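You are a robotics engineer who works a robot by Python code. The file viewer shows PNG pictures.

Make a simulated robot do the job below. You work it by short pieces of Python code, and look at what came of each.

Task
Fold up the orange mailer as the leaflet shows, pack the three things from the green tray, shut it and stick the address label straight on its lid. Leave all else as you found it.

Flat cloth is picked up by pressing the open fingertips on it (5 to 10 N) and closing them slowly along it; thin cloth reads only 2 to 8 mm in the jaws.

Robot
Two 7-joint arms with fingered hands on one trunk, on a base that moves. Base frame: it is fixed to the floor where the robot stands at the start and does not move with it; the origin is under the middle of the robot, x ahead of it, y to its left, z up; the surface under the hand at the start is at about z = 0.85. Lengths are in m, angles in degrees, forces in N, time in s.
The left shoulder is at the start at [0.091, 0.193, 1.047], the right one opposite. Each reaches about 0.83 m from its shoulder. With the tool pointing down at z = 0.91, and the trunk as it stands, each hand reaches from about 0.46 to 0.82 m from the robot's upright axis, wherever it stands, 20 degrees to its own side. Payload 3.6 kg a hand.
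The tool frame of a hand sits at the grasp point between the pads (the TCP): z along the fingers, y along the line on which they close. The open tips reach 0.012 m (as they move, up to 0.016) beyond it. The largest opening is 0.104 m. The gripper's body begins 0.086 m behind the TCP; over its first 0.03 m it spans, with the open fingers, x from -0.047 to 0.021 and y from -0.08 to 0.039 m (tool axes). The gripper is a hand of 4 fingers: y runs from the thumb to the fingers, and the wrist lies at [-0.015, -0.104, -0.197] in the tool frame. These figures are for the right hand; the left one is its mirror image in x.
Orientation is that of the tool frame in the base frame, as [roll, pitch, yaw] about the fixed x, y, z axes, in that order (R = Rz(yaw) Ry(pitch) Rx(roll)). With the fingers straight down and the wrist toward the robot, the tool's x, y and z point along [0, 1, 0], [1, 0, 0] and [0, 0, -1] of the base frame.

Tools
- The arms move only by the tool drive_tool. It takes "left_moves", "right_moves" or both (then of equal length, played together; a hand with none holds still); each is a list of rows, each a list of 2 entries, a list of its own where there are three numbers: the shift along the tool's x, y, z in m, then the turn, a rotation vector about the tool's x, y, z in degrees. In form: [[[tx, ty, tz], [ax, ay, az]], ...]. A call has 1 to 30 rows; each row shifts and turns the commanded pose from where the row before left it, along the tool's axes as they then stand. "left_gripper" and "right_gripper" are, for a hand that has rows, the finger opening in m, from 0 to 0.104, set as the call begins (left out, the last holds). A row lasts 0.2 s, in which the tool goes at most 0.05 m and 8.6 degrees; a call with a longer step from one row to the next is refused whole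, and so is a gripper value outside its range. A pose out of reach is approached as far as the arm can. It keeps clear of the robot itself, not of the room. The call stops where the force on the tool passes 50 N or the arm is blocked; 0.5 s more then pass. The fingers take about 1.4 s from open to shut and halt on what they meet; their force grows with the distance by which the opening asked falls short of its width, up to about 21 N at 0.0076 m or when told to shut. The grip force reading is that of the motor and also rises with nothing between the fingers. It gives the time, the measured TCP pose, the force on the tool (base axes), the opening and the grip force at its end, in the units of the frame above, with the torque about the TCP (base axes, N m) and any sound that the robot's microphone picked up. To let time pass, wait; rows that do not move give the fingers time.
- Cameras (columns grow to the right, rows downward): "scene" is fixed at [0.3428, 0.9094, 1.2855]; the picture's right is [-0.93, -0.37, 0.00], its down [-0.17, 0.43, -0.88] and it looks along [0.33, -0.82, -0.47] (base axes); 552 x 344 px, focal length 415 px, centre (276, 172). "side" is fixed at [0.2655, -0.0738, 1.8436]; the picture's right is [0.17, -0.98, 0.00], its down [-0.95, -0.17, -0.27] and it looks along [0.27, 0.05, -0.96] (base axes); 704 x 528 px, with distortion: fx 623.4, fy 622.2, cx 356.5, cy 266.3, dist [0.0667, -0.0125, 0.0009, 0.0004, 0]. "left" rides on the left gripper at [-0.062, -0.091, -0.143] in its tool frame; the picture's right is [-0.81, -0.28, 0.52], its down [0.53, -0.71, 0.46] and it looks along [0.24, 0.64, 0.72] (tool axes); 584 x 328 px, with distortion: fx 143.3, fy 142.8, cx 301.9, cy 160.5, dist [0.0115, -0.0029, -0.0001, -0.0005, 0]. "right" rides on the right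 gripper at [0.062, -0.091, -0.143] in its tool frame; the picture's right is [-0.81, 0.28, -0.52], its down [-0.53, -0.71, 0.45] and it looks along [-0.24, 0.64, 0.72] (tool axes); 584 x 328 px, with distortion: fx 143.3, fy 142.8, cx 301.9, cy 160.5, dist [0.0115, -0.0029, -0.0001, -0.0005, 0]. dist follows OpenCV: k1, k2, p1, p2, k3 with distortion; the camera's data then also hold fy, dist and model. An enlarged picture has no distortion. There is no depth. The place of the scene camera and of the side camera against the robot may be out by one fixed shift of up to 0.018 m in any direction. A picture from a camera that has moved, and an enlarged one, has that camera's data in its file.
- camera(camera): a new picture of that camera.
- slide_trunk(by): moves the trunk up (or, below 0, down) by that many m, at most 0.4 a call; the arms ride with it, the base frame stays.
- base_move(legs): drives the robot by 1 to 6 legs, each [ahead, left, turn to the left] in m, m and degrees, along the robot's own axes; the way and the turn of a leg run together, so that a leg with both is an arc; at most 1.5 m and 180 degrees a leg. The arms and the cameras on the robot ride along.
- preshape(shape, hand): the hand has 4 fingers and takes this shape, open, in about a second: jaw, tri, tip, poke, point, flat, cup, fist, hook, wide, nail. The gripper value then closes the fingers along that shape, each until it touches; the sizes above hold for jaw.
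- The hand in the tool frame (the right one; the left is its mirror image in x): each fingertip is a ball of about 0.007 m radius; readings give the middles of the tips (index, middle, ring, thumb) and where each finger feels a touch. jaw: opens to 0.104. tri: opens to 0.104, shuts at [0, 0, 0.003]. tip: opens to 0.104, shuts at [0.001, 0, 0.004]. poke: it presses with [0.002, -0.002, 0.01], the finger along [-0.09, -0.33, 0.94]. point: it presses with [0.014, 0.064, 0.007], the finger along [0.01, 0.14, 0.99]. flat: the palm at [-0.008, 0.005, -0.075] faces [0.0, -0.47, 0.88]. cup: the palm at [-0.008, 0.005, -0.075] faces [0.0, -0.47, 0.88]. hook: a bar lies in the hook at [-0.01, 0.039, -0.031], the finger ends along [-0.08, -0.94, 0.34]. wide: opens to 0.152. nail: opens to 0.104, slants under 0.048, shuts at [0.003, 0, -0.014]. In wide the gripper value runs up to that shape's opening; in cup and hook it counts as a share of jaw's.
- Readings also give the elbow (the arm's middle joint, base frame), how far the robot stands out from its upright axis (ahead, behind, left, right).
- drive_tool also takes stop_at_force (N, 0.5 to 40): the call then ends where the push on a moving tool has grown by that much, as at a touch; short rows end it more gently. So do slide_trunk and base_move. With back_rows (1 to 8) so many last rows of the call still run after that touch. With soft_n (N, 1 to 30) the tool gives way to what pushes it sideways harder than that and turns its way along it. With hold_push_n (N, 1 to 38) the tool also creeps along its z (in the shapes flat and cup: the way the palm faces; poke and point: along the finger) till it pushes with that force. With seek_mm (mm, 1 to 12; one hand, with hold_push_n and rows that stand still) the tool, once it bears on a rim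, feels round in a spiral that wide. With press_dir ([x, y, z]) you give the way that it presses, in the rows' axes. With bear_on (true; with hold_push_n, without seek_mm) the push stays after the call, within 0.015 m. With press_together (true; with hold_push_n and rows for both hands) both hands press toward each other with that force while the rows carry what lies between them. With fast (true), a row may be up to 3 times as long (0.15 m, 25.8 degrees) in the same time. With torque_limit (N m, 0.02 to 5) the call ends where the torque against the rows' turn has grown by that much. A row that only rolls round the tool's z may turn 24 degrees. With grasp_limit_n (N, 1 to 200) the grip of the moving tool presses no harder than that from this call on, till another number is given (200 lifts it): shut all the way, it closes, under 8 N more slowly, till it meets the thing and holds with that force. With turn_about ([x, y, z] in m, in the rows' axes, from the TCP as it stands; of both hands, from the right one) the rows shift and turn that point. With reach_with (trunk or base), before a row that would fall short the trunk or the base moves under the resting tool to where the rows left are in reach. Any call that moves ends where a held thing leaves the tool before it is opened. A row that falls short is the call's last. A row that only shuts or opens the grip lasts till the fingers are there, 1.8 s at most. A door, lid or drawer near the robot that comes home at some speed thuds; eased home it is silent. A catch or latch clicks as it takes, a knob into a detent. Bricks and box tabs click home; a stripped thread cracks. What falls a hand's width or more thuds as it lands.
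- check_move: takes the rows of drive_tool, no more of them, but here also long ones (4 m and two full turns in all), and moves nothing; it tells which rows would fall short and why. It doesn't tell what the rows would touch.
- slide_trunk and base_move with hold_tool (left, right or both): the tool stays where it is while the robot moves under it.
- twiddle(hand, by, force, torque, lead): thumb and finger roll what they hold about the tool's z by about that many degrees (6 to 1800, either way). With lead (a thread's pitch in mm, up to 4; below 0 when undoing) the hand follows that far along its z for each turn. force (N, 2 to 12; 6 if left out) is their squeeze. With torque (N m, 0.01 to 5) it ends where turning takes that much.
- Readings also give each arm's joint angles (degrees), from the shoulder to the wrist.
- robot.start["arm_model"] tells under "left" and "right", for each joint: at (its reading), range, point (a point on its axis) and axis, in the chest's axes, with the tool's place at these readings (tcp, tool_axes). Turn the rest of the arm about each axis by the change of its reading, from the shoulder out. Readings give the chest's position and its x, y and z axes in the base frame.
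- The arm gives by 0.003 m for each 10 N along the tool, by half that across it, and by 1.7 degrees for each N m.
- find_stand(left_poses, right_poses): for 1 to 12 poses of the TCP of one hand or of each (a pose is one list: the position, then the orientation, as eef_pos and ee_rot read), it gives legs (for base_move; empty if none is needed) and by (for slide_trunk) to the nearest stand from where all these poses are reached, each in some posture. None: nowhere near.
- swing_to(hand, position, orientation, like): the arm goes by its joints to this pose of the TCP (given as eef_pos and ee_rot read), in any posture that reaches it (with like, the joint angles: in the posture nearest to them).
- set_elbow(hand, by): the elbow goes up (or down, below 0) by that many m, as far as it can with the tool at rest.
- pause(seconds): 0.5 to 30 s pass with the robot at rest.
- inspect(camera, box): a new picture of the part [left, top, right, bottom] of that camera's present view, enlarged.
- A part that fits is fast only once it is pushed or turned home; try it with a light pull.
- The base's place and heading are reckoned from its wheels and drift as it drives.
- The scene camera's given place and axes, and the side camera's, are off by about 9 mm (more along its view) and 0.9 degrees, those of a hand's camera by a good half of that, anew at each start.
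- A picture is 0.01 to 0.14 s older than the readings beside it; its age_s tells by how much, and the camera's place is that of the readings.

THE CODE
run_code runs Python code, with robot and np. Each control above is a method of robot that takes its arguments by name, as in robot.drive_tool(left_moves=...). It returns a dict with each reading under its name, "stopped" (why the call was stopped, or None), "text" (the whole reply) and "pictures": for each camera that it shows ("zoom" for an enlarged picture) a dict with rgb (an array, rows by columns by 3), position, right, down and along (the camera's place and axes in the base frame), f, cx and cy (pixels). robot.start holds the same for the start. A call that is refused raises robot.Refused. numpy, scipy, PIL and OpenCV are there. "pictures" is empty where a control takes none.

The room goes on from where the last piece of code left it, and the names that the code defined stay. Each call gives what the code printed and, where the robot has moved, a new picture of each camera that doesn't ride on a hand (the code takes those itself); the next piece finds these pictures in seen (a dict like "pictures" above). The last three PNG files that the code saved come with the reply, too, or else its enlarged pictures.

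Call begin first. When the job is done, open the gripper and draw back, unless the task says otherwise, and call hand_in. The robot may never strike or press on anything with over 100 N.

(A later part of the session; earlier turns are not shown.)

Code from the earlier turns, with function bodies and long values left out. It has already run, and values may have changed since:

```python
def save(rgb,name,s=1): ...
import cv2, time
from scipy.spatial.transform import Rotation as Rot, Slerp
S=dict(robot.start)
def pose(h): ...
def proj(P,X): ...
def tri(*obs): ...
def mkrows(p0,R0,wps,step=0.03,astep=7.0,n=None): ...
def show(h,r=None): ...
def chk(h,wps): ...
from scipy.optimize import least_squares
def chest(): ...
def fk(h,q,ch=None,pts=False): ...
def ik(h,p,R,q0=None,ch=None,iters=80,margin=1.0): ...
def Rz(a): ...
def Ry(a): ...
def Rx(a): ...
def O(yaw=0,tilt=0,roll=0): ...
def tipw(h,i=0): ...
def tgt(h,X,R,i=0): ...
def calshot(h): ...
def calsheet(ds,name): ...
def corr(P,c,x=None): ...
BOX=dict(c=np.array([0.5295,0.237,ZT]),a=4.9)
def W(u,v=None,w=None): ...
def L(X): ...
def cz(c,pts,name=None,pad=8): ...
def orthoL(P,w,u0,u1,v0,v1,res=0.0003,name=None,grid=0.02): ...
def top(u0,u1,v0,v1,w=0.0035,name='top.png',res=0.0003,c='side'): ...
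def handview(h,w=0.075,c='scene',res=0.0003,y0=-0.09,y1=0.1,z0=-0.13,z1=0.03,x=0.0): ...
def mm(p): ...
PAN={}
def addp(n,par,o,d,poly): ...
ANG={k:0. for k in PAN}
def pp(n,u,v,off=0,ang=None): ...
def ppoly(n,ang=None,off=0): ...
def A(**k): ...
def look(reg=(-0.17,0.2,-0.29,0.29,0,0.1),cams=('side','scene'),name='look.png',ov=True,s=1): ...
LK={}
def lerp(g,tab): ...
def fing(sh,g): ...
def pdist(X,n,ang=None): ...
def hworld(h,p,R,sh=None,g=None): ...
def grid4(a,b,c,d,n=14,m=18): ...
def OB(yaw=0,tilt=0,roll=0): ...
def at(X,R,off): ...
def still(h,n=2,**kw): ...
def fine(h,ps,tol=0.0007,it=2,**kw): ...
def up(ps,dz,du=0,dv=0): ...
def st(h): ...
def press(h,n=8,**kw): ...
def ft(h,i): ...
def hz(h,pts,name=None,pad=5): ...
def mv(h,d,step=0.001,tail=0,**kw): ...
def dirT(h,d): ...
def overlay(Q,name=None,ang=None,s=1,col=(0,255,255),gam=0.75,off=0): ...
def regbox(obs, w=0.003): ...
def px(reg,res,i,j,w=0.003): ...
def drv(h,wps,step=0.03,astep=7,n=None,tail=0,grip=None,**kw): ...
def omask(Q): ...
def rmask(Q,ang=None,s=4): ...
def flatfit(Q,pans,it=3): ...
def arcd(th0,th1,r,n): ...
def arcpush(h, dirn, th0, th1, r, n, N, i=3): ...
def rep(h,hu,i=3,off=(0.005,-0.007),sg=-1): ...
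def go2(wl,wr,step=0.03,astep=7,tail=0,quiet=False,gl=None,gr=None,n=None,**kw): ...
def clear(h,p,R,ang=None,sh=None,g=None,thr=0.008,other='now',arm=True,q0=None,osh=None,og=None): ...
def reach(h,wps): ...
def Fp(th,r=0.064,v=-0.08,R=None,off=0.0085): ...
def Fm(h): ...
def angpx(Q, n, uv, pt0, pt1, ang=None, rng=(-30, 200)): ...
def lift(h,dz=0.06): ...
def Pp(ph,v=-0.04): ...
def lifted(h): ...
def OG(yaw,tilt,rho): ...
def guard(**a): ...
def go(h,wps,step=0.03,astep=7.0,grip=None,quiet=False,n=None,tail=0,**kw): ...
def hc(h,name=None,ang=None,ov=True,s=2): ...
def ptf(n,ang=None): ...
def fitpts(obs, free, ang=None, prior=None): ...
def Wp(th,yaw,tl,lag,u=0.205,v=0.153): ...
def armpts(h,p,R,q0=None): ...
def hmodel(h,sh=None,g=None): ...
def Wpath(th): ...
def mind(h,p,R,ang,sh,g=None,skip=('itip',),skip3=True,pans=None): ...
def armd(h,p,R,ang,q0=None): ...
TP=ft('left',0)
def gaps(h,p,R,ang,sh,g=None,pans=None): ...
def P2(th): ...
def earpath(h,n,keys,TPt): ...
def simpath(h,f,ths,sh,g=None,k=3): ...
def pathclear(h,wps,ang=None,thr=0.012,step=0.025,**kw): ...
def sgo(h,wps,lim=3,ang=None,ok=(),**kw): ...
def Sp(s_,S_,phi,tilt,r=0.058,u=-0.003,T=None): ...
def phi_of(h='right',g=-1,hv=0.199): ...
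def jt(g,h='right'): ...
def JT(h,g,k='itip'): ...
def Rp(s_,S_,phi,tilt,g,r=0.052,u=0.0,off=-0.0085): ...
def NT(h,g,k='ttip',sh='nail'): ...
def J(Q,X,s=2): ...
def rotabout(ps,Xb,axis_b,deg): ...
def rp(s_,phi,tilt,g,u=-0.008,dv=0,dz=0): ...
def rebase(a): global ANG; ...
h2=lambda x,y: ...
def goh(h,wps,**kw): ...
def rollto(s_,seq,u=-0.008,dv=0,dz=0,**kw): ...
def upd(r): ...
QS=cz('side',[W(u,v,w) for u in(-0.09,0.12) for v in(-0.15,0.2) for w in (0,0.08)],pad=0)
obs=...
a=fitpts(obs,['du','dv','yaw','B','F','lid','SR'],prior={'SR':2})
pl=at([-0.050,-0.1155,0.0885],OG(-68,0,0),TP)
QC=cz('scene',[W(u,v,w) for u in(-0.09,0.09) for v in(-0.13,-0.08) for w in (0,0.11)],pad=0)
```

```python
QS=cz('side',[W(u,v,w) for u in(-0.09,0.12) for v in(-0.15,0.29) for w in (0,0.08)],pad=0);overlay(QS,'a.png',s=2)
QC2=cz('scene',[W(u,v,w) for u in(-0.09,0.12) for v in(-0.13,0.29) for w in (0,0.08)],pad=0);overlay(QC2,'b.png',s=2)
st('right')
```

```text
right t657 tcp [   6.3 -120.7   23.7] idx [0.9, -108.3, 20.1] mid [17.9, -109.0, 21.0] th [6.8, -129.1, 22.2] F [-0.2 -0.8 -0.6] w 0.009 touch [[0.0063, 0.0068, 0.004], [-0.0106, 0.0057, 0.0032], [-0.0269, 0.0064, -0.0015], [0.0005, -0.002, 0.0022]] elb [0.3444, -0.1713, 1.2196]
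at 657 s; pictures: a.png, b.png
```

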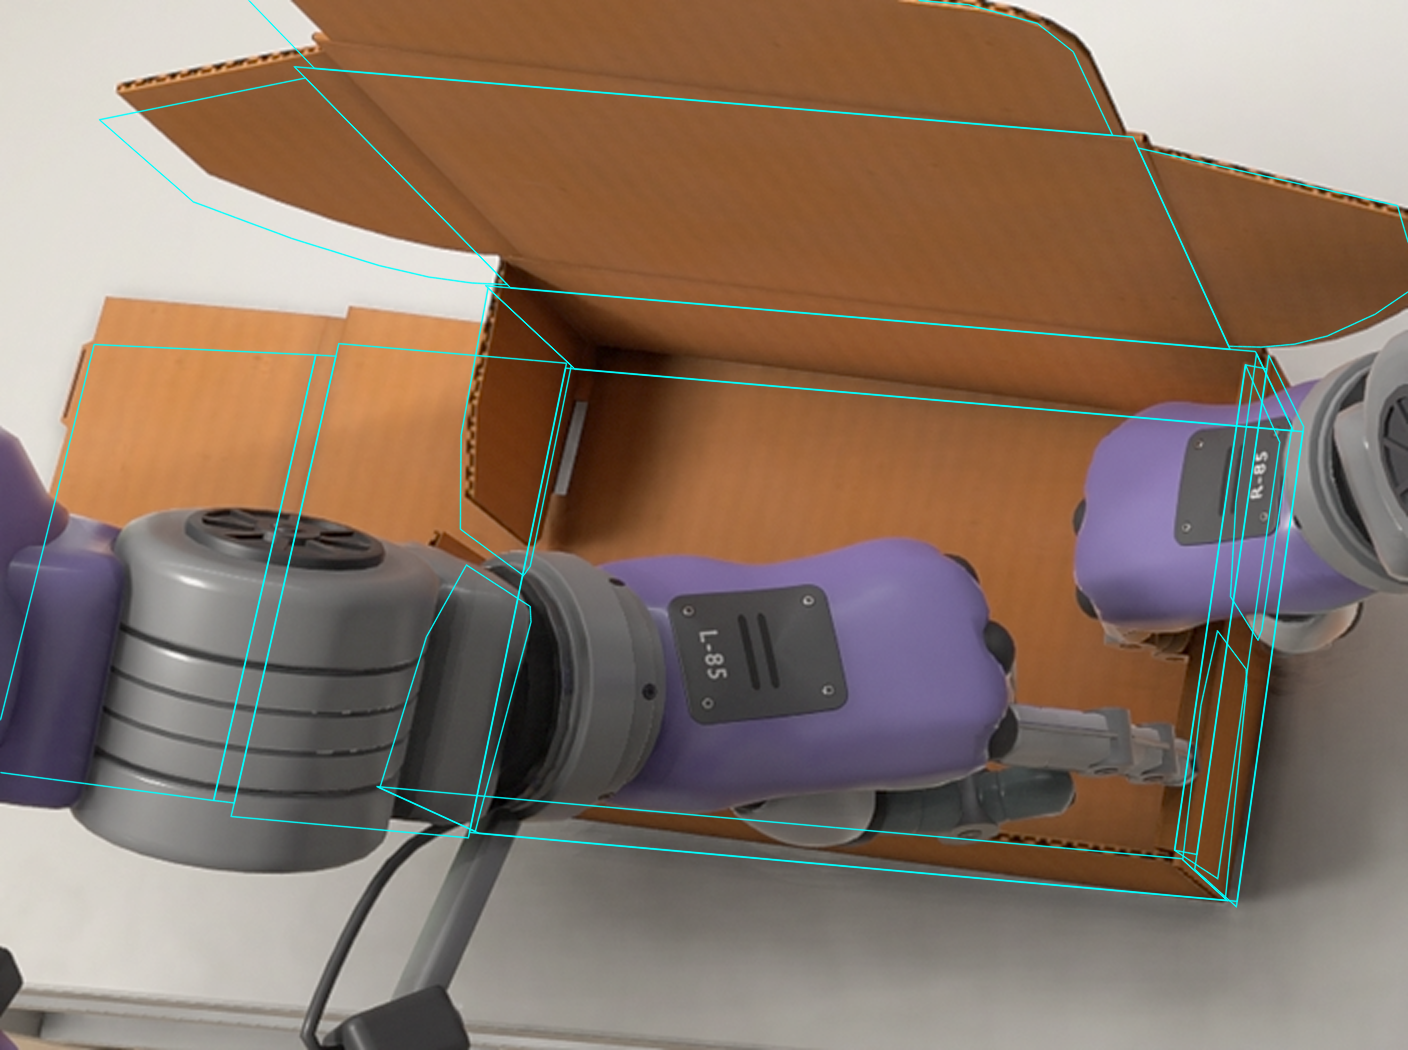

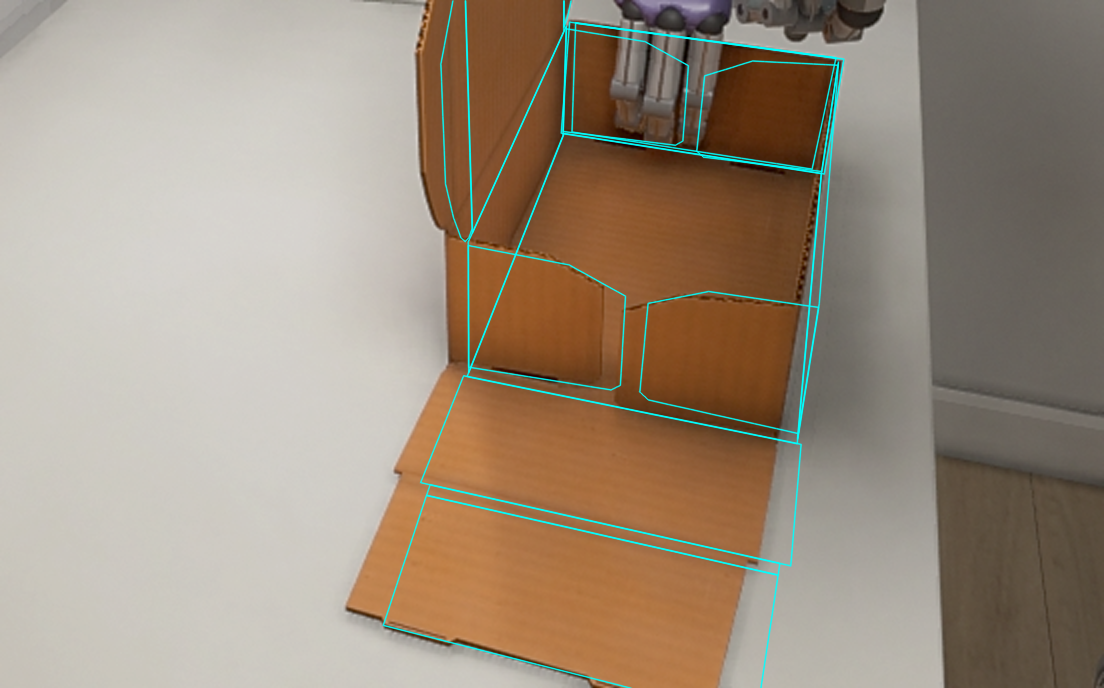

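```python
obs=[(QS,'SL',(77.9,195.7),h2(349,307)),(QS,'IL',(70.5,274.9),h2(106,297)),(QS,'F',(-151.1,-117.5),h2(1177,856)),
(QS,'SR',(-77.9,-120.6),h2(1230,899)),(QS,'lid',(299.9,109.8),h2(315,36)),(QS,'lid',(299.9,-109.8),h2(1146,135)),(QS,'B',(150.7,117.5),h2(501,257)),
(QC,'SR',(-77.9,-195.7),h2(939,271)),(QC,'SR',(77.9,-195.7),h2(199,161)),(QC2,'SL',(77.9,195.7),h2(395,471)),(QC2,'SL',(-77.9,195.7),h2(757,563)),(QC2,'IL',(70.5,274.9),h2(346,607))]
a=fitpts(obs,['du','dv','yaw','B','F','lid','SR'],prior={'SR':2})
rebase(a);st('right');st('left')
pl=at([-0.048,-0.1157,0.0885],OG(-68,0,0),TP)
fine('left',up(pl,0.005));st('left')
r=mv('left',[0,0,-0.012],step=0.001,stop_at_force=4)
Z2=hz('right',[W(u,v,w) for u in(-0.09,-0.03) for v in(-0.10,-0.135) for w in (0.06,0.11)],'c.png')
```

```text
{'du': 0.0055, 'dv': 0.003, 'yaw': -2.1305, 'B': 88.2108, 'F': 90.3311, 'lid': -1.699, 'SR': 88.6339} [ 2.5  0.1  3.   1.  -2.  -0.2 -1.1  0.9 -0.  -0.1 -0.5 -0.   0.2  0.  -0.8  0.  -0.9 -0.4 -0.3  0.   0.  -0.1  0.5  1. ]
{'c': array([0.4445, 0.2605, 0.85  ]), 'a': 2.592241595091761} {'base': 0.0, 'F': 90.3, 'B': 88.2, 'lid': -1.7, 'tuck': 0.0, 'eFL': 93.0, 'eBL': 91.0, 'SL': 0.0, 'TL': 0.0, 'IL': 0.0, 'wL': 6.0, 'eFR': 92.5, 'eBR': 90.0, 'SR': 88.6, 'TR': 65.0, 'IR': 115.0, 'wR': 0.0, 'pitch': 0.0}
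right t657 tcp [   5.3 -120.8   23.7] idx [-0.6, -108.6, 20.1] mid [16.4, -108.6, 21.0] th [6.2, -129.1, 22.2] F [-0.1 -0.8 -0.6] w 0.009 touch [[0.0063, 0.0068, 0.004], [-0.0106, 0.0057, 0.0032], [-0.0269, 0.0064, -0.0015], [0.0005, -0.002, 0.0022]] elb [0.3444, -0.1713, 1.2196]  
left t657 tcp [-63.7 -54.7  93.2] idx [-51.2, -117.4, 93.6] mid [-57.2, -44.6, 151.1] th [-67.8, -90.7, 119.7] F [-0.4  0.4 -1. ] w 0.0 touch None elb [0.302, 0.562, 1.2606]  
left t659 tcp [-59.8 -51.8  91.8] idx [-49.5, -115.0, 92.2] mid [-52.9, -42.0, 149.7] th [-65.1, -87.7, 118.3] F [0.7 0.1 0. ] w 0.0 touch None elb [0.3018, 0.5677, 1.2555]  
left t662 tcp [-60.1 -52.2  86. ] idx [-48.5, -115.7, 86.5] mid [-53.3, -42.0, 143.9] th [-65.5, -87.9, 112.8] F [ 0.1 -0.8  2.9] w 0.0 touch [[-0.0128, 0.0635, 0.0048], None, None, None] elb [0.3012, 0.5651, 1.2486] stopped in row 12 (left hand): the force on the tool changed by as much as was asked; the
at 662 s; pictures: scene, side, c.png
```

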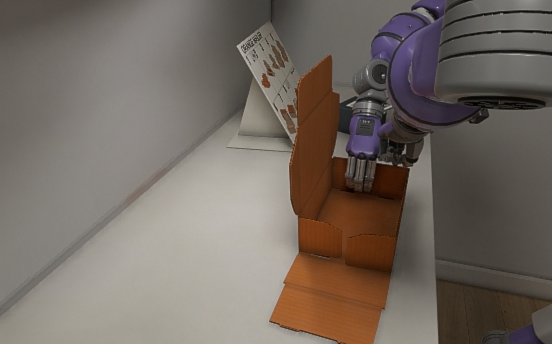

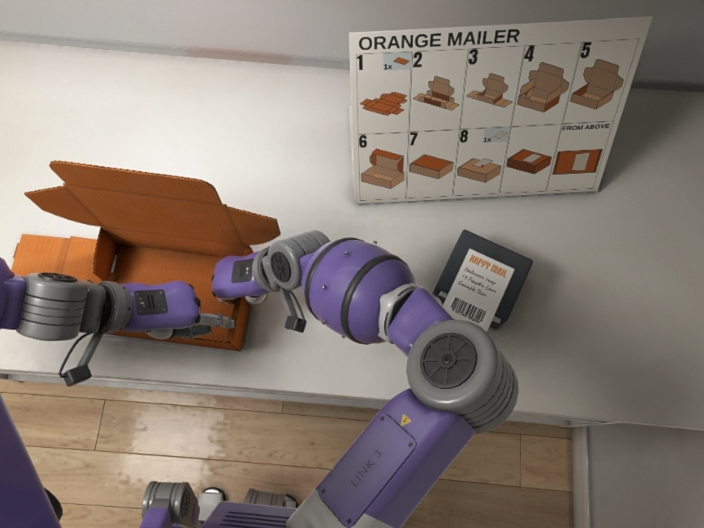

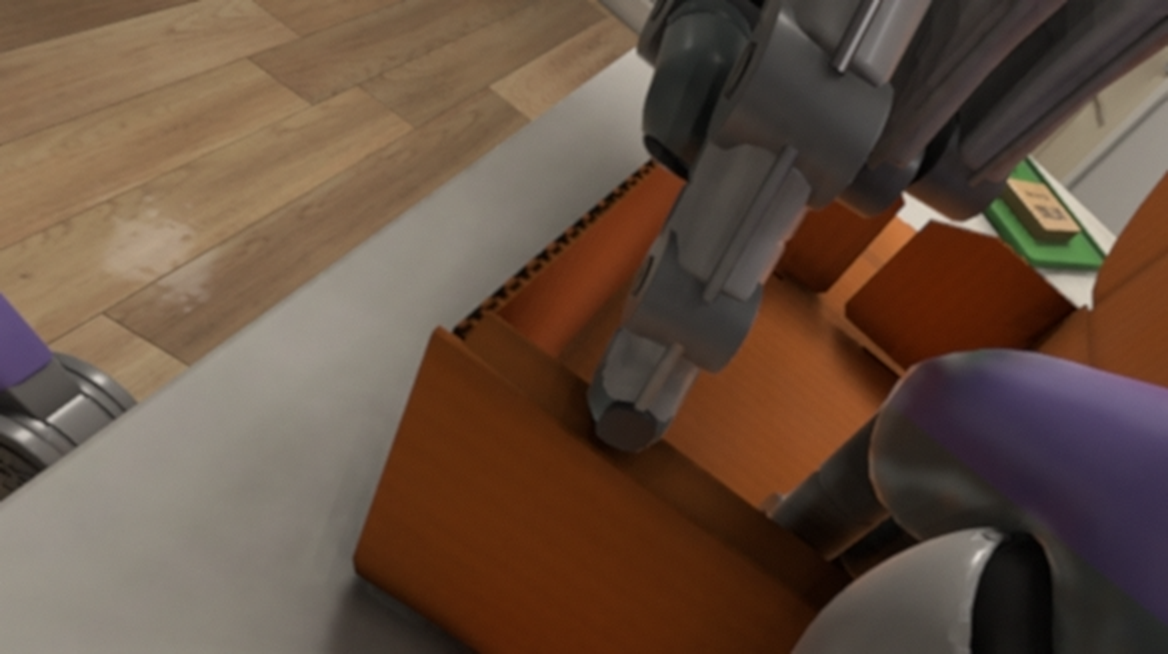

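```python
for i in range(10):
    r=mv('left',[0,0,-0.002],step=0.002,tail=1)
    if S['left_wrist_force'][2]>28 or 'click' in r['text'] or S['left_touch'] is None: break
st('right')
QC=cz('scene',[W(u,v,w) for u in(-0.09,0.09) for v in(-0.13,-0.08) for w in (0,0.11)],pad=0);save(QC['rgb']*1.0,'b.png',2) if False else overlay(QC,'b.png',s=2,col=None,gam=0.6)
Z2=hz('right',[W(u,v,w) for u in(-0.09,-0.03) for v in(-0.10,-0.135) for w in (0.06,0.11)],'c.png')
```

```text
left t662 tcp [-60.8 -51.8  83.5] idx [-50.3, -116.0, 84.3] mid [-54.0, -41.5, 141.3] th [-66.3, -87.4, 110.3] F [-0.4 -2.   2.5] w 0.096 touch [[-0.0139, 0.063, 0.004], None, None, None] elb [0.3018, 0.5676, 1.2486]  
left t663 tcp [-60.9 -51.9  83.5] idx [-50.4, -115.5, 84.5] mid [-54.3, -41.3, 141.3] th [-66.4, -87.4, 110.5] F [-0.1  0.2  6.3] w 0.0001 touch [[-0.0144, 0.0627, 0.0036], None, None, None] elb [0.2994, 0.5684, 1.25]  
left t664 tcp [-59.  -53.2  82.9] idx [-48.0, -117.6, 84.3] mid [-52.5, -42.2, 140.6] th [-64.6, -88.5, 110.1] F [-0.7 -0.3 10.6] w 0.0001 touch [[-0.0135, 0.0624, 0.0036], None, None, None] elb [0.2991, 0.5671, 1.246]  
left t664 tcp [-60.3 -52.5  82.5] idx [-49.4, -117.0, 84.2] mid [-53.9, -41.3, 140.2] th [-66.0, -87.7, 109.9] F [-0.  -0.3 11.6] w 0.0001 touch [[-0.0139, 0.0619, 0.0032], None, None, None] elb [0.2983, 0.5687, 1.2439]  
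left t665 tcp [-60.2 -52.9  80.6] idx [-49.3, -117.3, 83.0] mid [-53.8, -41.4, 138.3] th [-65.8, -88.0, 108.1] F [ 0.3 -1.4 12.2] w 0.096 touch [[-0.0136, 0.0629, 0.0022], None, None, None] elb [0.298, 0.5694, 1.2429]  
left t666 tcp [-60.1 -52.5  80.9] idx [-49.3, -118.2, 84.3] mid [-53.9, -40.7, 138.5] th [-65.8, -87.5, 108.6] F [-0.7 -0.7 15. ] w 0.0 touch [[-0.0135, 0.0635, 0.0032], None, None, None] elb [0.2992, 0.5694, 1.2378]  
left t666 tcp [-60.5 -53.   80.6] idx [-49.0, -117.3, 84.3] mid [-54.2, -40.9, 138.2] th [-66.2, -87.8, 108.5] F [-2.5 -1.2 16.9] w 0.0 touch [[-0.0134, 0.0626, 0.0021], None, None, None] elb [0.2998, 0.5702, 1.2423]  
left t667 tcp [-59.1 -54.3  79.1] idx [-48.8, -118.9, 82.0] mid [-53.0, -41.8, 136.6] th [-65.1, -88.8, 107.2] F [-0.9 -0.1 20.7] w 0.0 touch [[-0.0135, 0.0617, 0.0032], None, None, None] elb [0.2998, 0.5759, 1.2364]  
left t668 tcp [-60.5 -54.9  77.8] idx [-49.4, -120.0, 82.5] mid [-54.5, -42.0, 135.2] th [-66.5, -89.3, 106.1] F [-0.1 -2.2 21.5] w 0.0 touch [[-0.0128, 0.0641, 0.0026], None, None, None] elb [0.2999, 0.5758, 1.2346]  
left t669 tcp [-60.1 -55.4  77.4] idx [-49.1, -120.5, 82.2] mid [-53.9, -42.4, 134.8] th [-66.1, -89.7, 105.8] F [ 0.7 -1.7 22.5] w 0.0 touch [[-0.0136, 0.0637, 0.0022], None, None, None] elb [0.2999, 0.5758, 1.2346]  
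right t669 tcp [   5.  -120.6   23.6] idx [-1.6, -108.7, 21.1] mid [16.1, -108.5, 20.9] th [5.4, -128.7, 21.3] F [ 2.  -0.1  0.3] w 0.0096 touch [[0.0062, 0.0068, 0.0022], [-0.0108, 0.0066, 0.003], [-0.0273, 0.0067, 0.0003], [-0.0016, -0.0018, 0.0015]] elb [0.3412, -0.1668, 1.2205]
at 669 s; pictures: scene, side, b.png, c.png
```

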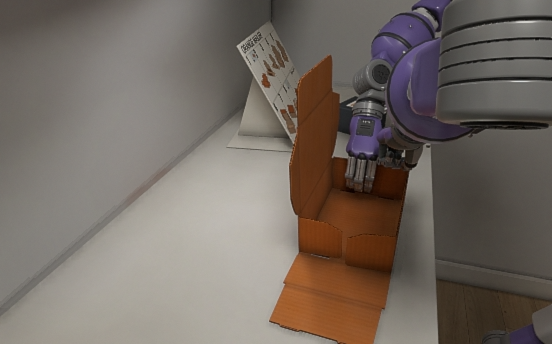

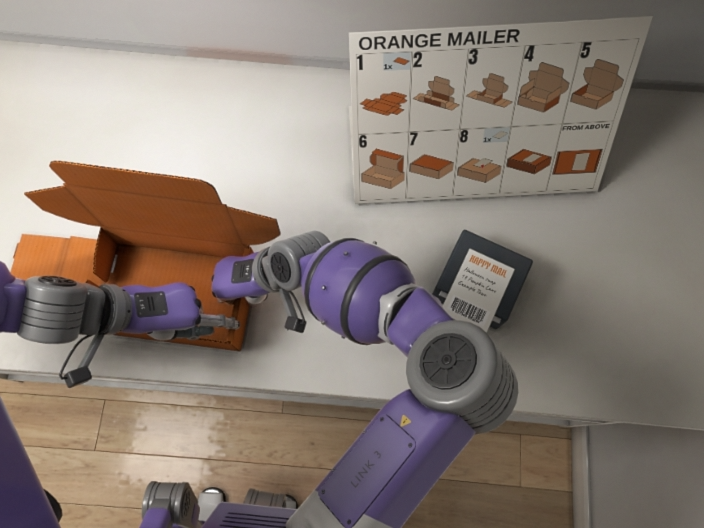

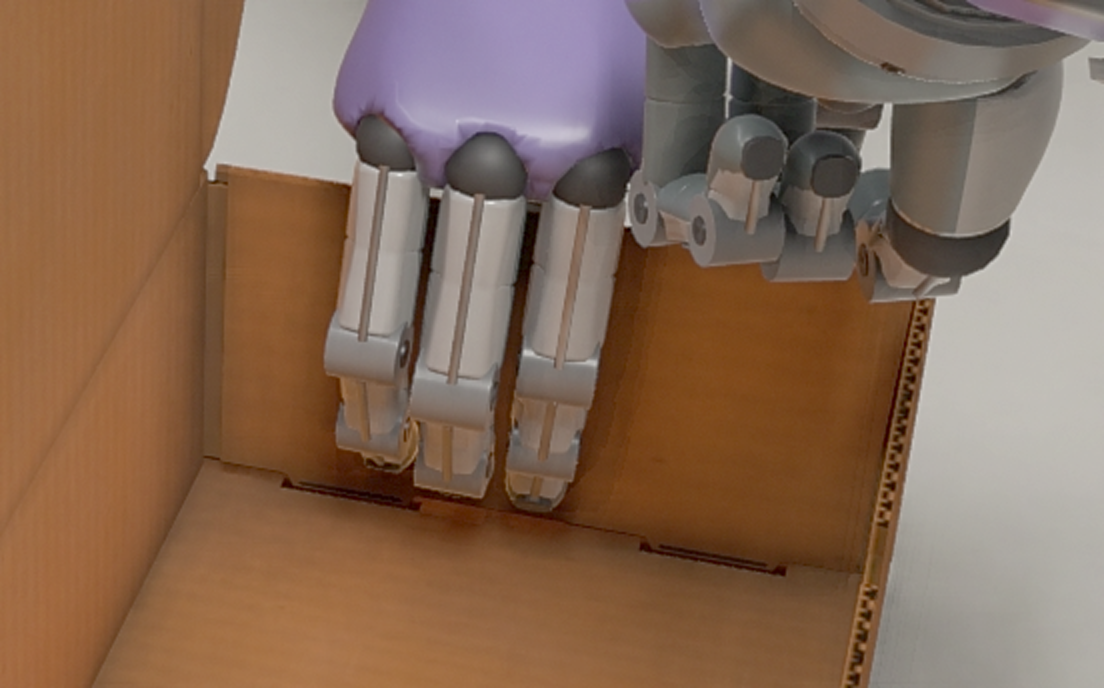

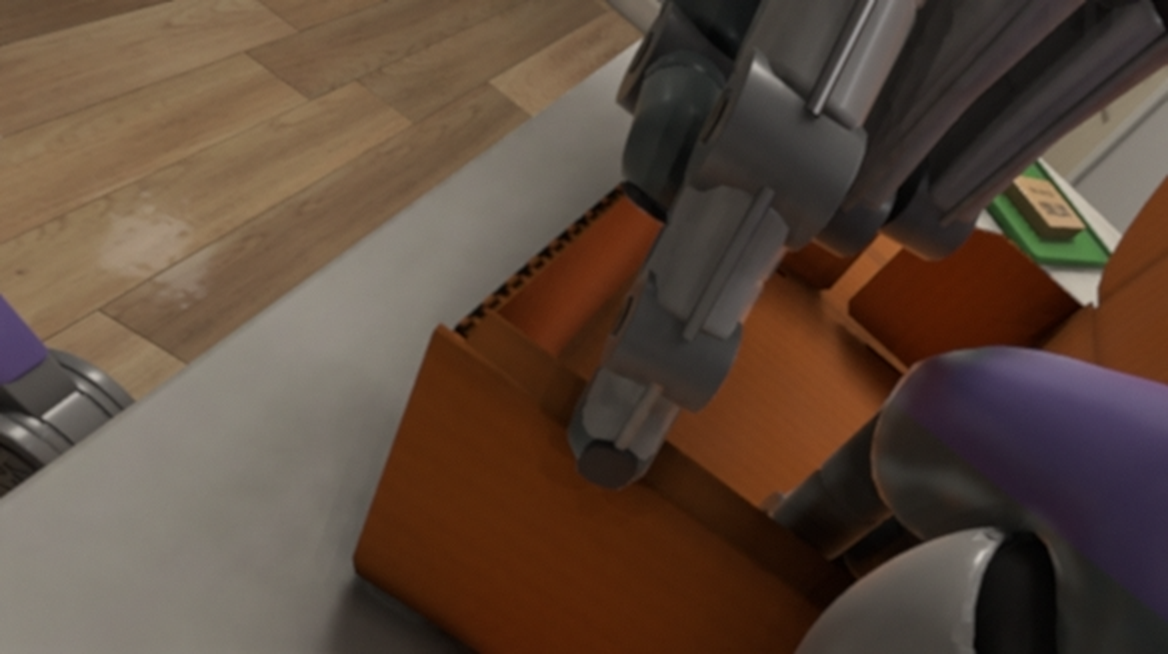

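```python
r=mv('left',[0,0,0.012],step=0.004);lift('left',0.035)
QC=cz('scene',[W(u,v,w) for u in(-0.08,-0.02) for v in(-0.115,-0.11) for w in (0,0.012)],pad=4);overlay(QC,'a.png',s=2,col=None,gam=0.6)
QC3=cz('scene',[W(u,v,w) for u in(0.05,0.09) for v in(-0.12,-0.11) for w in (0.065,0.085)],pad=4);overlay(QC3,'b.png',s=2,col=None,gam=0.6)
Z3=hz('left',[W(u,v,w) for u in(-0.085,-0.02) for v in(-0.1,-0.125) for w in (0.0,0.085)]);overlay(Z3,'c.png',s=2,col=None,gam=0.6)
```

```text
left t670 tcp [-58.4 -54.6  84.1] idx [-49.3, -110.5, 82.9] mid [-52.0, -43.1, 141.7] th [-64.1, -89.6, 111.7] F [ 1.1 -5.5 11.4] w 0.096 touch [[-0.011, 0.053, 0.0064], None, None, None] elb [0.3013, 0.5687, 1.249]  
left t671 tcp [-60.5 -52.9 111.7] idx [-49.7, -113.1, 110.3] mid [-53.5, -43.1, 169.6] th [-65.7, -88.8, 138.3] F [ 0.3  0.4 -0.2] w 0.096 touch None elb [0.2909, 0.5708, 1.263]
at 671 s; pictures: scene, side, a.png, b.png, c.png
```

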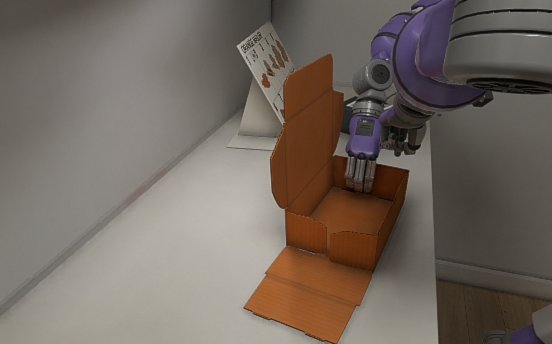

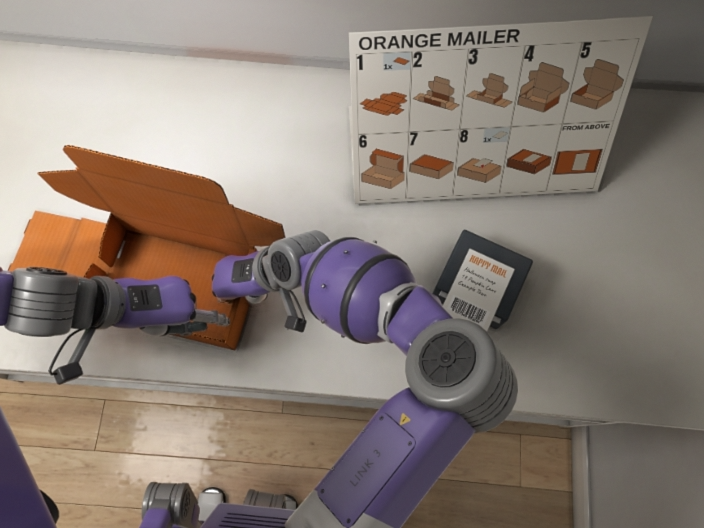

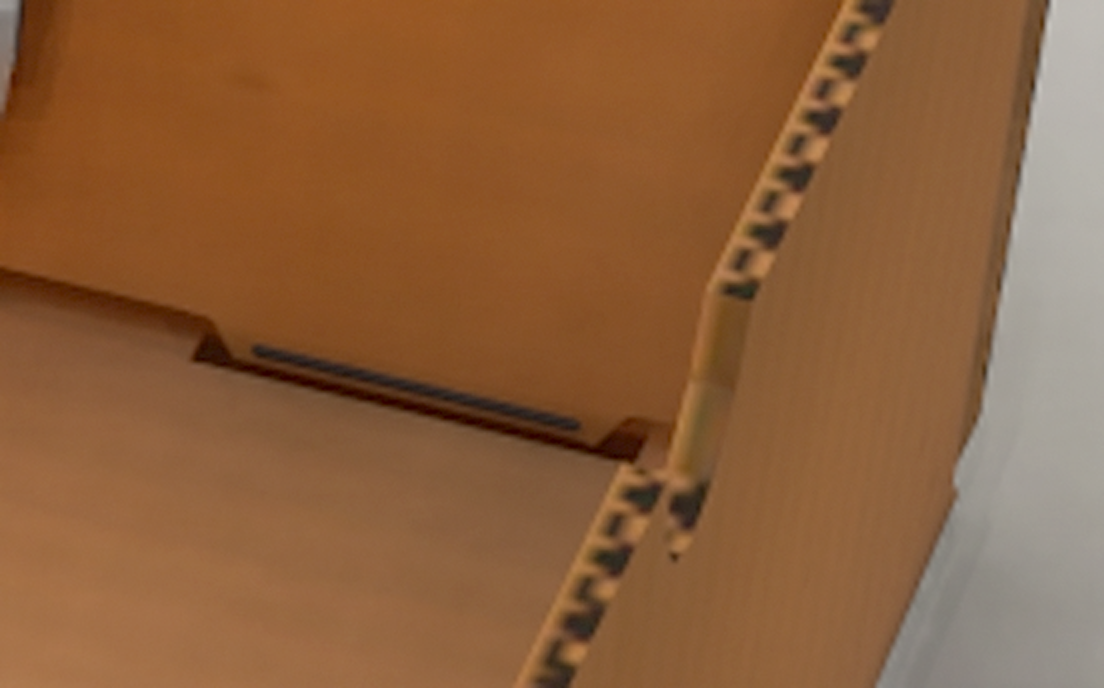

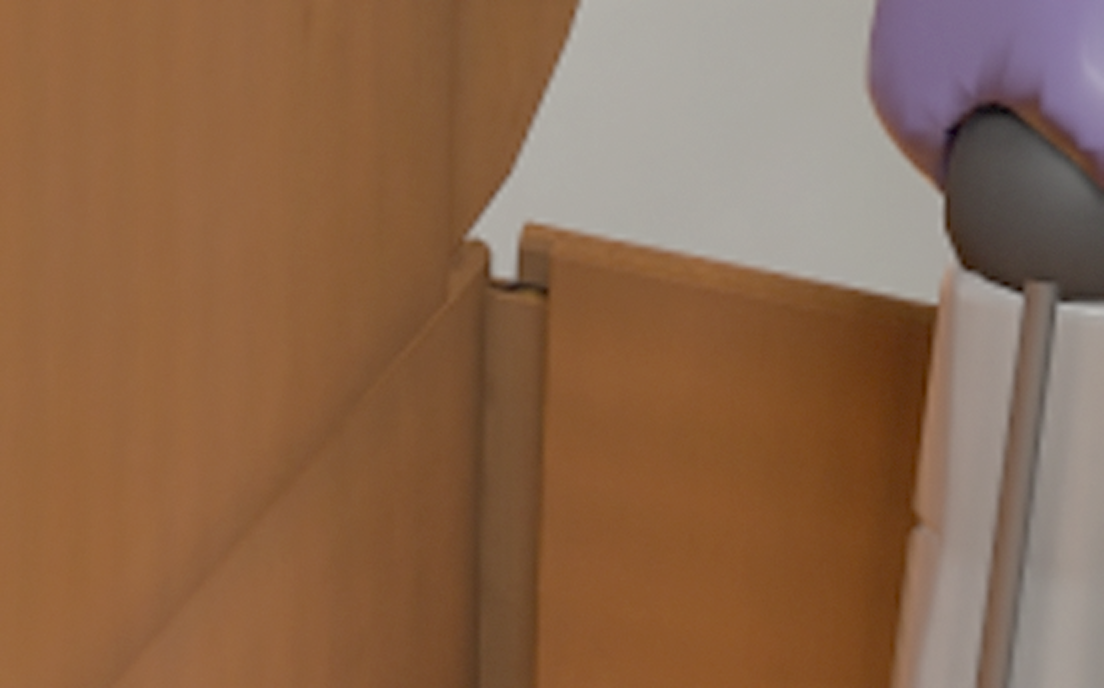

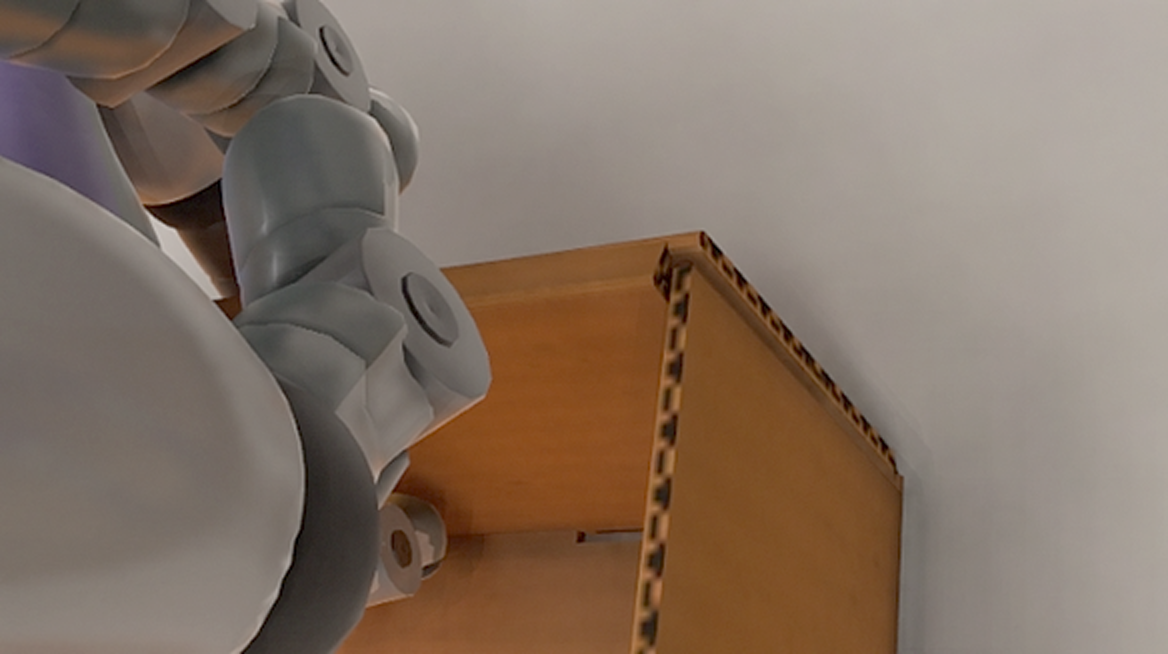

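```python
from scipy.ndimage import map_coordinates
HT=0.0014
def silmask(Q,a,s=2):
    H,Wd=Q['rgb'].shape[:2];m=np.zeros((H*s,Wd*s),np.uint8)
    for n in PAN:
        X=np.vstack([W(ppoly(n,a,o)) for o in(-HT,HT)]);uv=(proj(Q,X)+0.5)*s-0.5
        cv2.fillConvexPoly(m,np.round(cv2.convexHull(uv.astype(np.float32))[:,0]*8).astype(np.int32),1,8,3)
    return m
def edgeobs(Q,a,Rpx,skip=()):
    m=silmask(Q,a);im=np.asarray(Q['rgb']).astype(float);om=omask(Q);H,Wd=om.shape
    r,g,b=im[...,0],im[...,1],im[...,2];blue=b;sat=(im.max(2)-im.min(2))/(im.max(2)+10);out=[]
    ts=np.arange(-Rpx-4,Rpx+4.01,0.5)
    for n in PAN:
        if n in skip: continue
        P_=PAN[n]['poly'];R,t=ptf(n,a)
        for i in range(len(P_)):
            p,q=P_[i],P_[(i+1)%len(P_)];k=max(1,int(np.linalg.norm(q-p)/0.008))
            for o in(-HT,HT):
                F=np.c_[p+np.outer((np.arange(k)+0.5)/k,q-p),np.full(k,o)];uv=proj(Q,W(F@R.T+t))
                e=proj(Q,W(np.array([np.r_[p,o],np.r_[q,o]])@R.T+t));d=e[1]-e[0]
                if np.linalg.norm(d)<4:continue
                nn=np.array([d[1],-d[0]])/np.linalg.norm(d)
                for f,x in zip(F,uv):
                    if not(Rpx+5<x[0]<Wd-Rpx-5 and Rpx+5<x[1]<H-Rpx-5):continue
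                    mm_=lambda y:m[int(round((y[1]+0.5)*2-0.5)),int(round((y[0]+0.5)*2-0.5))]
                    for sg in(1,-1):
                        n_=nn*sg
                        if mm_(x-n_*0.9) and not mm_(x+n_*0.9) and not mm_(x+n_*4):
                            pts=x+np.outer(ts,n_);co=[pts[:,1],pts[:,0]]
                            B_=map_coordinates(blue,co,order=1);O_=map_coordinates(om.astype(float),co,order=0);S_=map_coordinates(sat,co,order=1)
                            best=None
                            for j in range(8,len(ts)-8):
                                hi=B_[j+5:j+9].mean();lo=B_[j-8:j-4].mean();md=(hi+lo)/2
                                if hi-lo>35 and hi>70 and B_[j]<=md<B_[j+1] and S_[j+5:j+9].mean()<0.2 and O_[max(0,j-16):j-2].max()>0 and O_[j+5:j+9].max()==0:
                                    tt=ts[j]+0.5*(md-B_[j])/(B_[j+1]-B_[j])
                                    if best is None or abs(tt)<abs(best):best=tt
                            if best is not None: out.append((n,f,x+n_*best,n_))
    return out
def autofit(Qs,free,ang=None,prior=None,Rs=(14,8,5,3),skip=(),commit=True):
    a=dict(ang or ANG);sc=np.array([0.001 if k in('du','dv','lift') else 1. for k in free]);xi=np.array([a.get(k,0) for k in free])/sc
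    pr=np.array([(prior or {}).get(k,15.) for k in free])
    for Rmm in Rs:
        G=[]
        for Q in Qs:
            ppm=Q['f']/np.linalg.norm(BOX['c']-Q['position'])/1000
            E=edgeobs(Q,a,max(3,Rmm*ppm),skip)
            for n in set(e[0] for e in E):
                G.append((Q,ppm,n,*[np.array([e[i] for e in E if e[0]==n]) for i in(1,2,3)]))
        def f(x):
            b=dict(a);b.update(zip(free,x*sc));o=[]
            for Q,ppm,n,F,T,N in G:
                R,t=ptf(n,b);o.append(((proj(Q,W(F@R.T+t))-T)*N).sum(1)/ppm)
            return np.r_[np.concatenate(o),(x-xi)/pr*2]
        s=least_squares(f,np.array([a.get(k,0) for k in free])/sc,loss='cauchy',f_scale=max(0.7,Rmm/4));a.update(zip(free,(s.x*sc).tolist()))
    res=s.fun[:-len(free)];print('fit',{k:round(a[k],4 if k in('du','dv') else 1) for k in free},'n',len(res),'med',round(float(np.median(np.abs(res))),2))
    if commit: rebase(a)
    return a
def shots(reg=(-0.11,0.16,-0.2,0.3,0,0.2),cams=('side','scene')):
    for c in cams: LK[c]=cz(c,[W(u,v,w) for u in reg[:2] for v in reg[2:4] for w in reg[4:]],pad=0)
    return [LK[c] for c in cams]
def show(name='look.png',ov=True,gam=0.75):
    ims=[overlay(LK[c],s=(1 if c=='side' else 1.3),col=(0,255,255) if ov else None,gam=gam) for c in('side','scene')]
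    H=max(i.shape[0] for i in ims);save(np.hstack([np.pad(i,((0,H-i.shape[0]),(0,0),(0,0))) for i in ims]),name)
ANG.update(eFL=85)
Qs=shots()
a=autofit(Qs,['du','dv','yaw'],ang=A(du=0.019,dv=0.010,yaw=-8),commit=False,Rs=(16,12,8))
a=autofit(Qs,['du','dv','yaw','B','lid','F','wL','wR','tuck'],ang=a,Rs=(8,5,3))
show()
```

```text
fit {'du': 0.0143, 'dv': 0.0098, 'yaw': -6.8} n 290 med 0.76
fit {'du': 0.0144, 'dv': 0.0096, 'yaw': -6.9, 'B': 87.2, 'lid': -0.3, 'F': 89.4, 'wL': 8.2, 'wR': -0.3, 'tuck': 0.7} n 304 med 0.42
{'c': array([0.4583, 0.2616, 0.85  ]), 'a': -4.278992120034069} {'base': 0.0, 'F': 89.4, 'B': 87.2, 'lid': -0.3, 'tuck': 0.7, 'eFL': 85.0, 'eBL': 91.0, 'SL': 0.0, 'TL': 0.0, 'IL': 0.0, 'wL': 8.2, 'eFR': 92.5, 'eBR': 90.0, 'SR': 88.6, 'TR': 65.0, 'IR': 115.0, 'wR': -0.3, 'pitch': 0.0}
at 671 s; pictures: look.png
```

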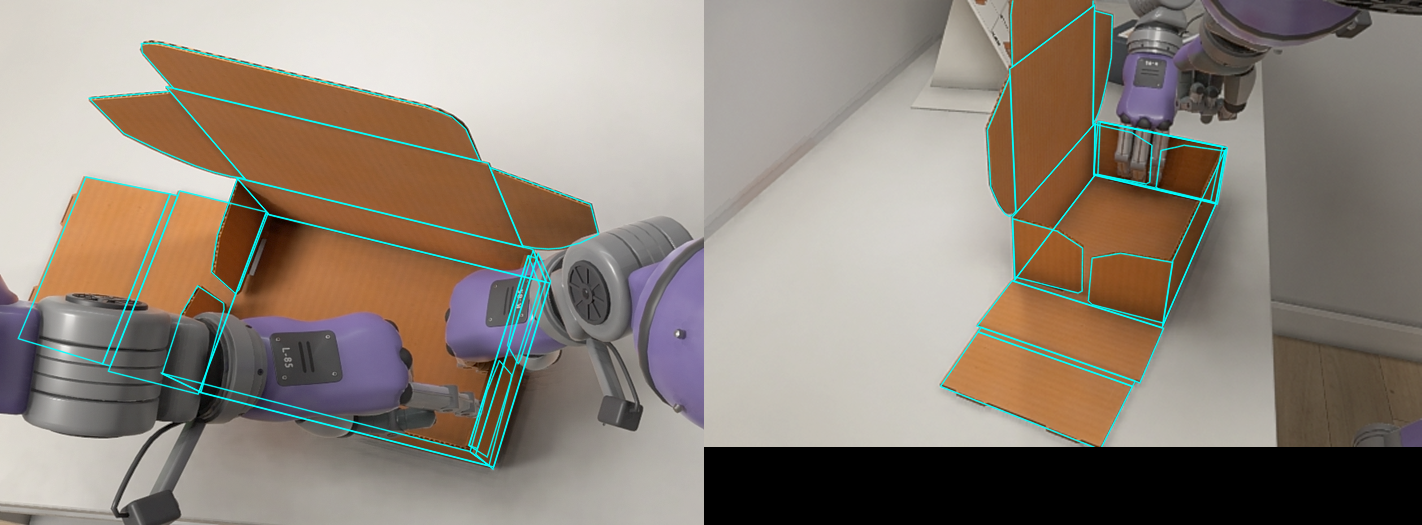

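```python
def alignR(R0,d_tool,d_box):
    a=R0@np.array(d_tool,float);a/=np.linalg.norm(a);b=Rz(BOX['a'])@np.array(d_box,float);b/=np.linalg.norm(b)
    ax=np.cross(a,b);s=np.linalg.norm(ax)
    return Rot.from_rotvec(ax/max(s,1e-9)*np.arctan2(s,a@b)).as_matrix()@R0
PKl=np.array([-0.002,-0.002,0.01]);PKdl=[0.09,-0.33,0.94]
st('right')
pr=(W(0.018,-0.1185,0.025),OB(90))
print(clear('right',*pr,thr=0.006,other=None))
for ul in (-0.06,-0.05):
  for yaw in (-90,-70,-55):
    pl=at([ul,-0.1145,0.081],alignR(OB(yaw),PKdl,[0,0,-1]),PKl)
    X,r_,N=hworld('left',*pl,'poke');X2,r2,N2=hworld('right',*pr,'jaw',0.01)
    D=(np.linalg.norm(X[:,None]-X2[None],axis=2)-r_[:,None]-r2[None]).min()
    print(ul,yaw,round(D*1000),clear('left',*pl,sh='poke',thr=0.015,other=pr),np.round(ik('left',*pl)[0]))
```

```text
right t671 tcp [   6.4 -121.5   23.8] idx [-1.1, -109.8, 20.8] mid [15.6, -109.5, 20.3] th [8.3, -129.4, 21.4] F [ 0.5 -0.3 -0.9] w 0.0089 touch [[0.0067, 0.0077, 0.0034], [-0.0104, 0.0056, 0.0025], None, [-0.0007, -0.0034, 0.0019]] elb [0.3426, -0.1648, 1.2234]  
eBR:itip 2, SR:ttip 1, IR:itip -0
-0.06 -90 17 F:itip 13, eFR:itip 8, SR:itip 7, TR:itip 1, IR:itip 2, other:r1-palm 17 [-65. 145.  73. 107. 135. -31. -58.]
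-0.06 -70 18 F:itip 13, eFR:itip 8, SR:itip 7, TR:itip 1, IR:itip 2, other:r1-palm 18 [-54. 144.  59. 121.  73.  -8.  17.]
-0.06 -55 22 F:itip 12, eFR:itip 8, SR:itip 7, TR:itip 1, IR:itip 2, other:r1-palm 22 [-65. 139.  70. 130.  30. -28.  62.]
-0.05 -90 7 eFR:itip 8, SR:itip 7, TR:itip 1, IR:itip 2, other:r1-palm 7 [-65. 146.  73. 105. 137. -33. -60.]
-0.05 -70 8 eFR:itip 8, SR:itip 7, TR:itip 1, IR:itip 2, other:r1-palm 8 [-51. 146.  55. 119.  84.  -4.   8.]
-0.05 -55 13 eFR:itip 8, SR:itip 7, TR:itip 1, IR:itip 2, other:r1-palm 13 [-65. 140.  70. 128.  32. -27.  59.]
at 671 s; pictures: none, as the robot has not moved
```

```python
p,R=pose('right')
r=goh('right',[(p,OB(93))],n=4,tail=1,grip=0.0,grasp_limit_n=200)
Qs=shots();a=autofit(Qs,['du','dv','yaw','B','lid','wR'])
st('right');print(np.round(Rot.from_matrix(OB(90).T@pose('right')[1]).as_rotvec(degrees=True),1))
pr=pose('right')
for ul in (-0.064,):
  for yaw in (-70,-60,-50):
   for du in (0,0.12):
    pl=at([ul,-0.1145,0.081],alignR(OB(yaw),PKdl,[du,0,-1]),PKl)
    X,r_,N=hworld('left',*pl,'poke');X2,r2,N2=hworld('right',*pr,'jaw',0.01)
    D=(np.linalg.norm(X[:,None]-X2[None],axis=2)-r_[:,None]-r2[None]).min()
    print(ul,yaw,du,round(D*1000),clear('left',*pl,sh='poke',thr=0.006,other=pr),np.round(ik('left',*pl)[0]),chk('left',[up(pl,0.03),pl])['text'][:50])
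```

```text
right t673 tcp [   3.5 -120.9   24.2] idx [-2.0, -108.8, 21.2] mid [13.9, -109.8, 20.9] th [4.9, -128.6, 22.6] F [ 0.  -0.6 -1.5] w 0.0078 touch [[0.0065, 0.0069, 0.003], [-0.0105, 0.0058, 0.0034], [-0.0264, 0.005, 0.0001], [-0.0002, -0.002, 0.0017]] elb [0.3405, -0.1665, 1.2348]  
fit {'du': 0.0015, 'dv': 0.0014, 'yaw': -1.2, 'B': 87.1, 'lid': -0.3, 'wR': 0.2} n 313 med 0.36
{'c': array([0.4597, 0.2613, 0.85  ]), 'a': -5.438045145493204} {'base': 0.0, 'F': 89.4, 'B': 87.1, 'lid': -0.3, 'tuck': 0.7, 'eFL': 85.0, 'eBL': 91.0, 'SL': 0.0, 'TL': 0.0, 'IL': 0.0, 'wL': 8.2, 'eFR': 92.5, 'eBR': 90.0, 'SR': 88.6, 'TR': 65.0, 'IR': 115.0, 'wR': 0.2, 'pitch': 0.0}
right t673 tcp [   4.5 -120.6   24.2] idx [-1.2, -108.6, 21.2] mid [14.7, -109.4, 20.9] th [6.1, -128.3, 22.6] F [ 0.1 -0.6 -1.5] w 0.0078 touch [[0.0065, 0.0069, 0.003], [-0.0105, 0.0058, 0.0034], [-0.0264, 0.005, 0.0001], [-0.0002, -0.002, 0.0017]] elb [0.3405, -0.1665, 1.2348]  
[ 0.1 -0.  -4.5]
-0.064 -70 0 9 TR:itip 1, IR:itip 2, other:r1-palm 9 [-52. 144.  56. 121.  78.  -5.  13.] every row is in reach
left fingertips at the last 
-0.064 -70 0.12 15 TR:itip 1, IR:itip 2, other:r1-palm 15 [-59. 140.  63. 125.  55. -11.  24.] every row is in reach
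left fingertips at the last 
-0.064 -60 0 11 TR:itip 1, IR:itip 2, other:r1-palm 11 [-65. 139.  70. 127.  43. -22.  45.] every row is in reach
left fingertips at the last 
-0.064 -60 0.12 18 TR:itip 1, IR:itip 2, other:r1-palm 18 [-65. 138.  68. 130.  26. -22.  55.] every row is in reach
left fingertips at the last 
-0.064 -50 0 14 TR:itip 1, IR:itip 2, other:r1-palm 14 [-65. 140.  69. 133.  23. -33.  70.] every row is in reach
left fingertips at the last 
-0.064 -50 0.12 20 TR:itip 1, IR:itip 2, other:r1-palm 20 [-65. 140.  66. 135.   9. -35.  77.] every row is in reach
left fingertips at the last
at 673 s; pictures: scene, side, 977_zoom.png, 978_zoom.png
```

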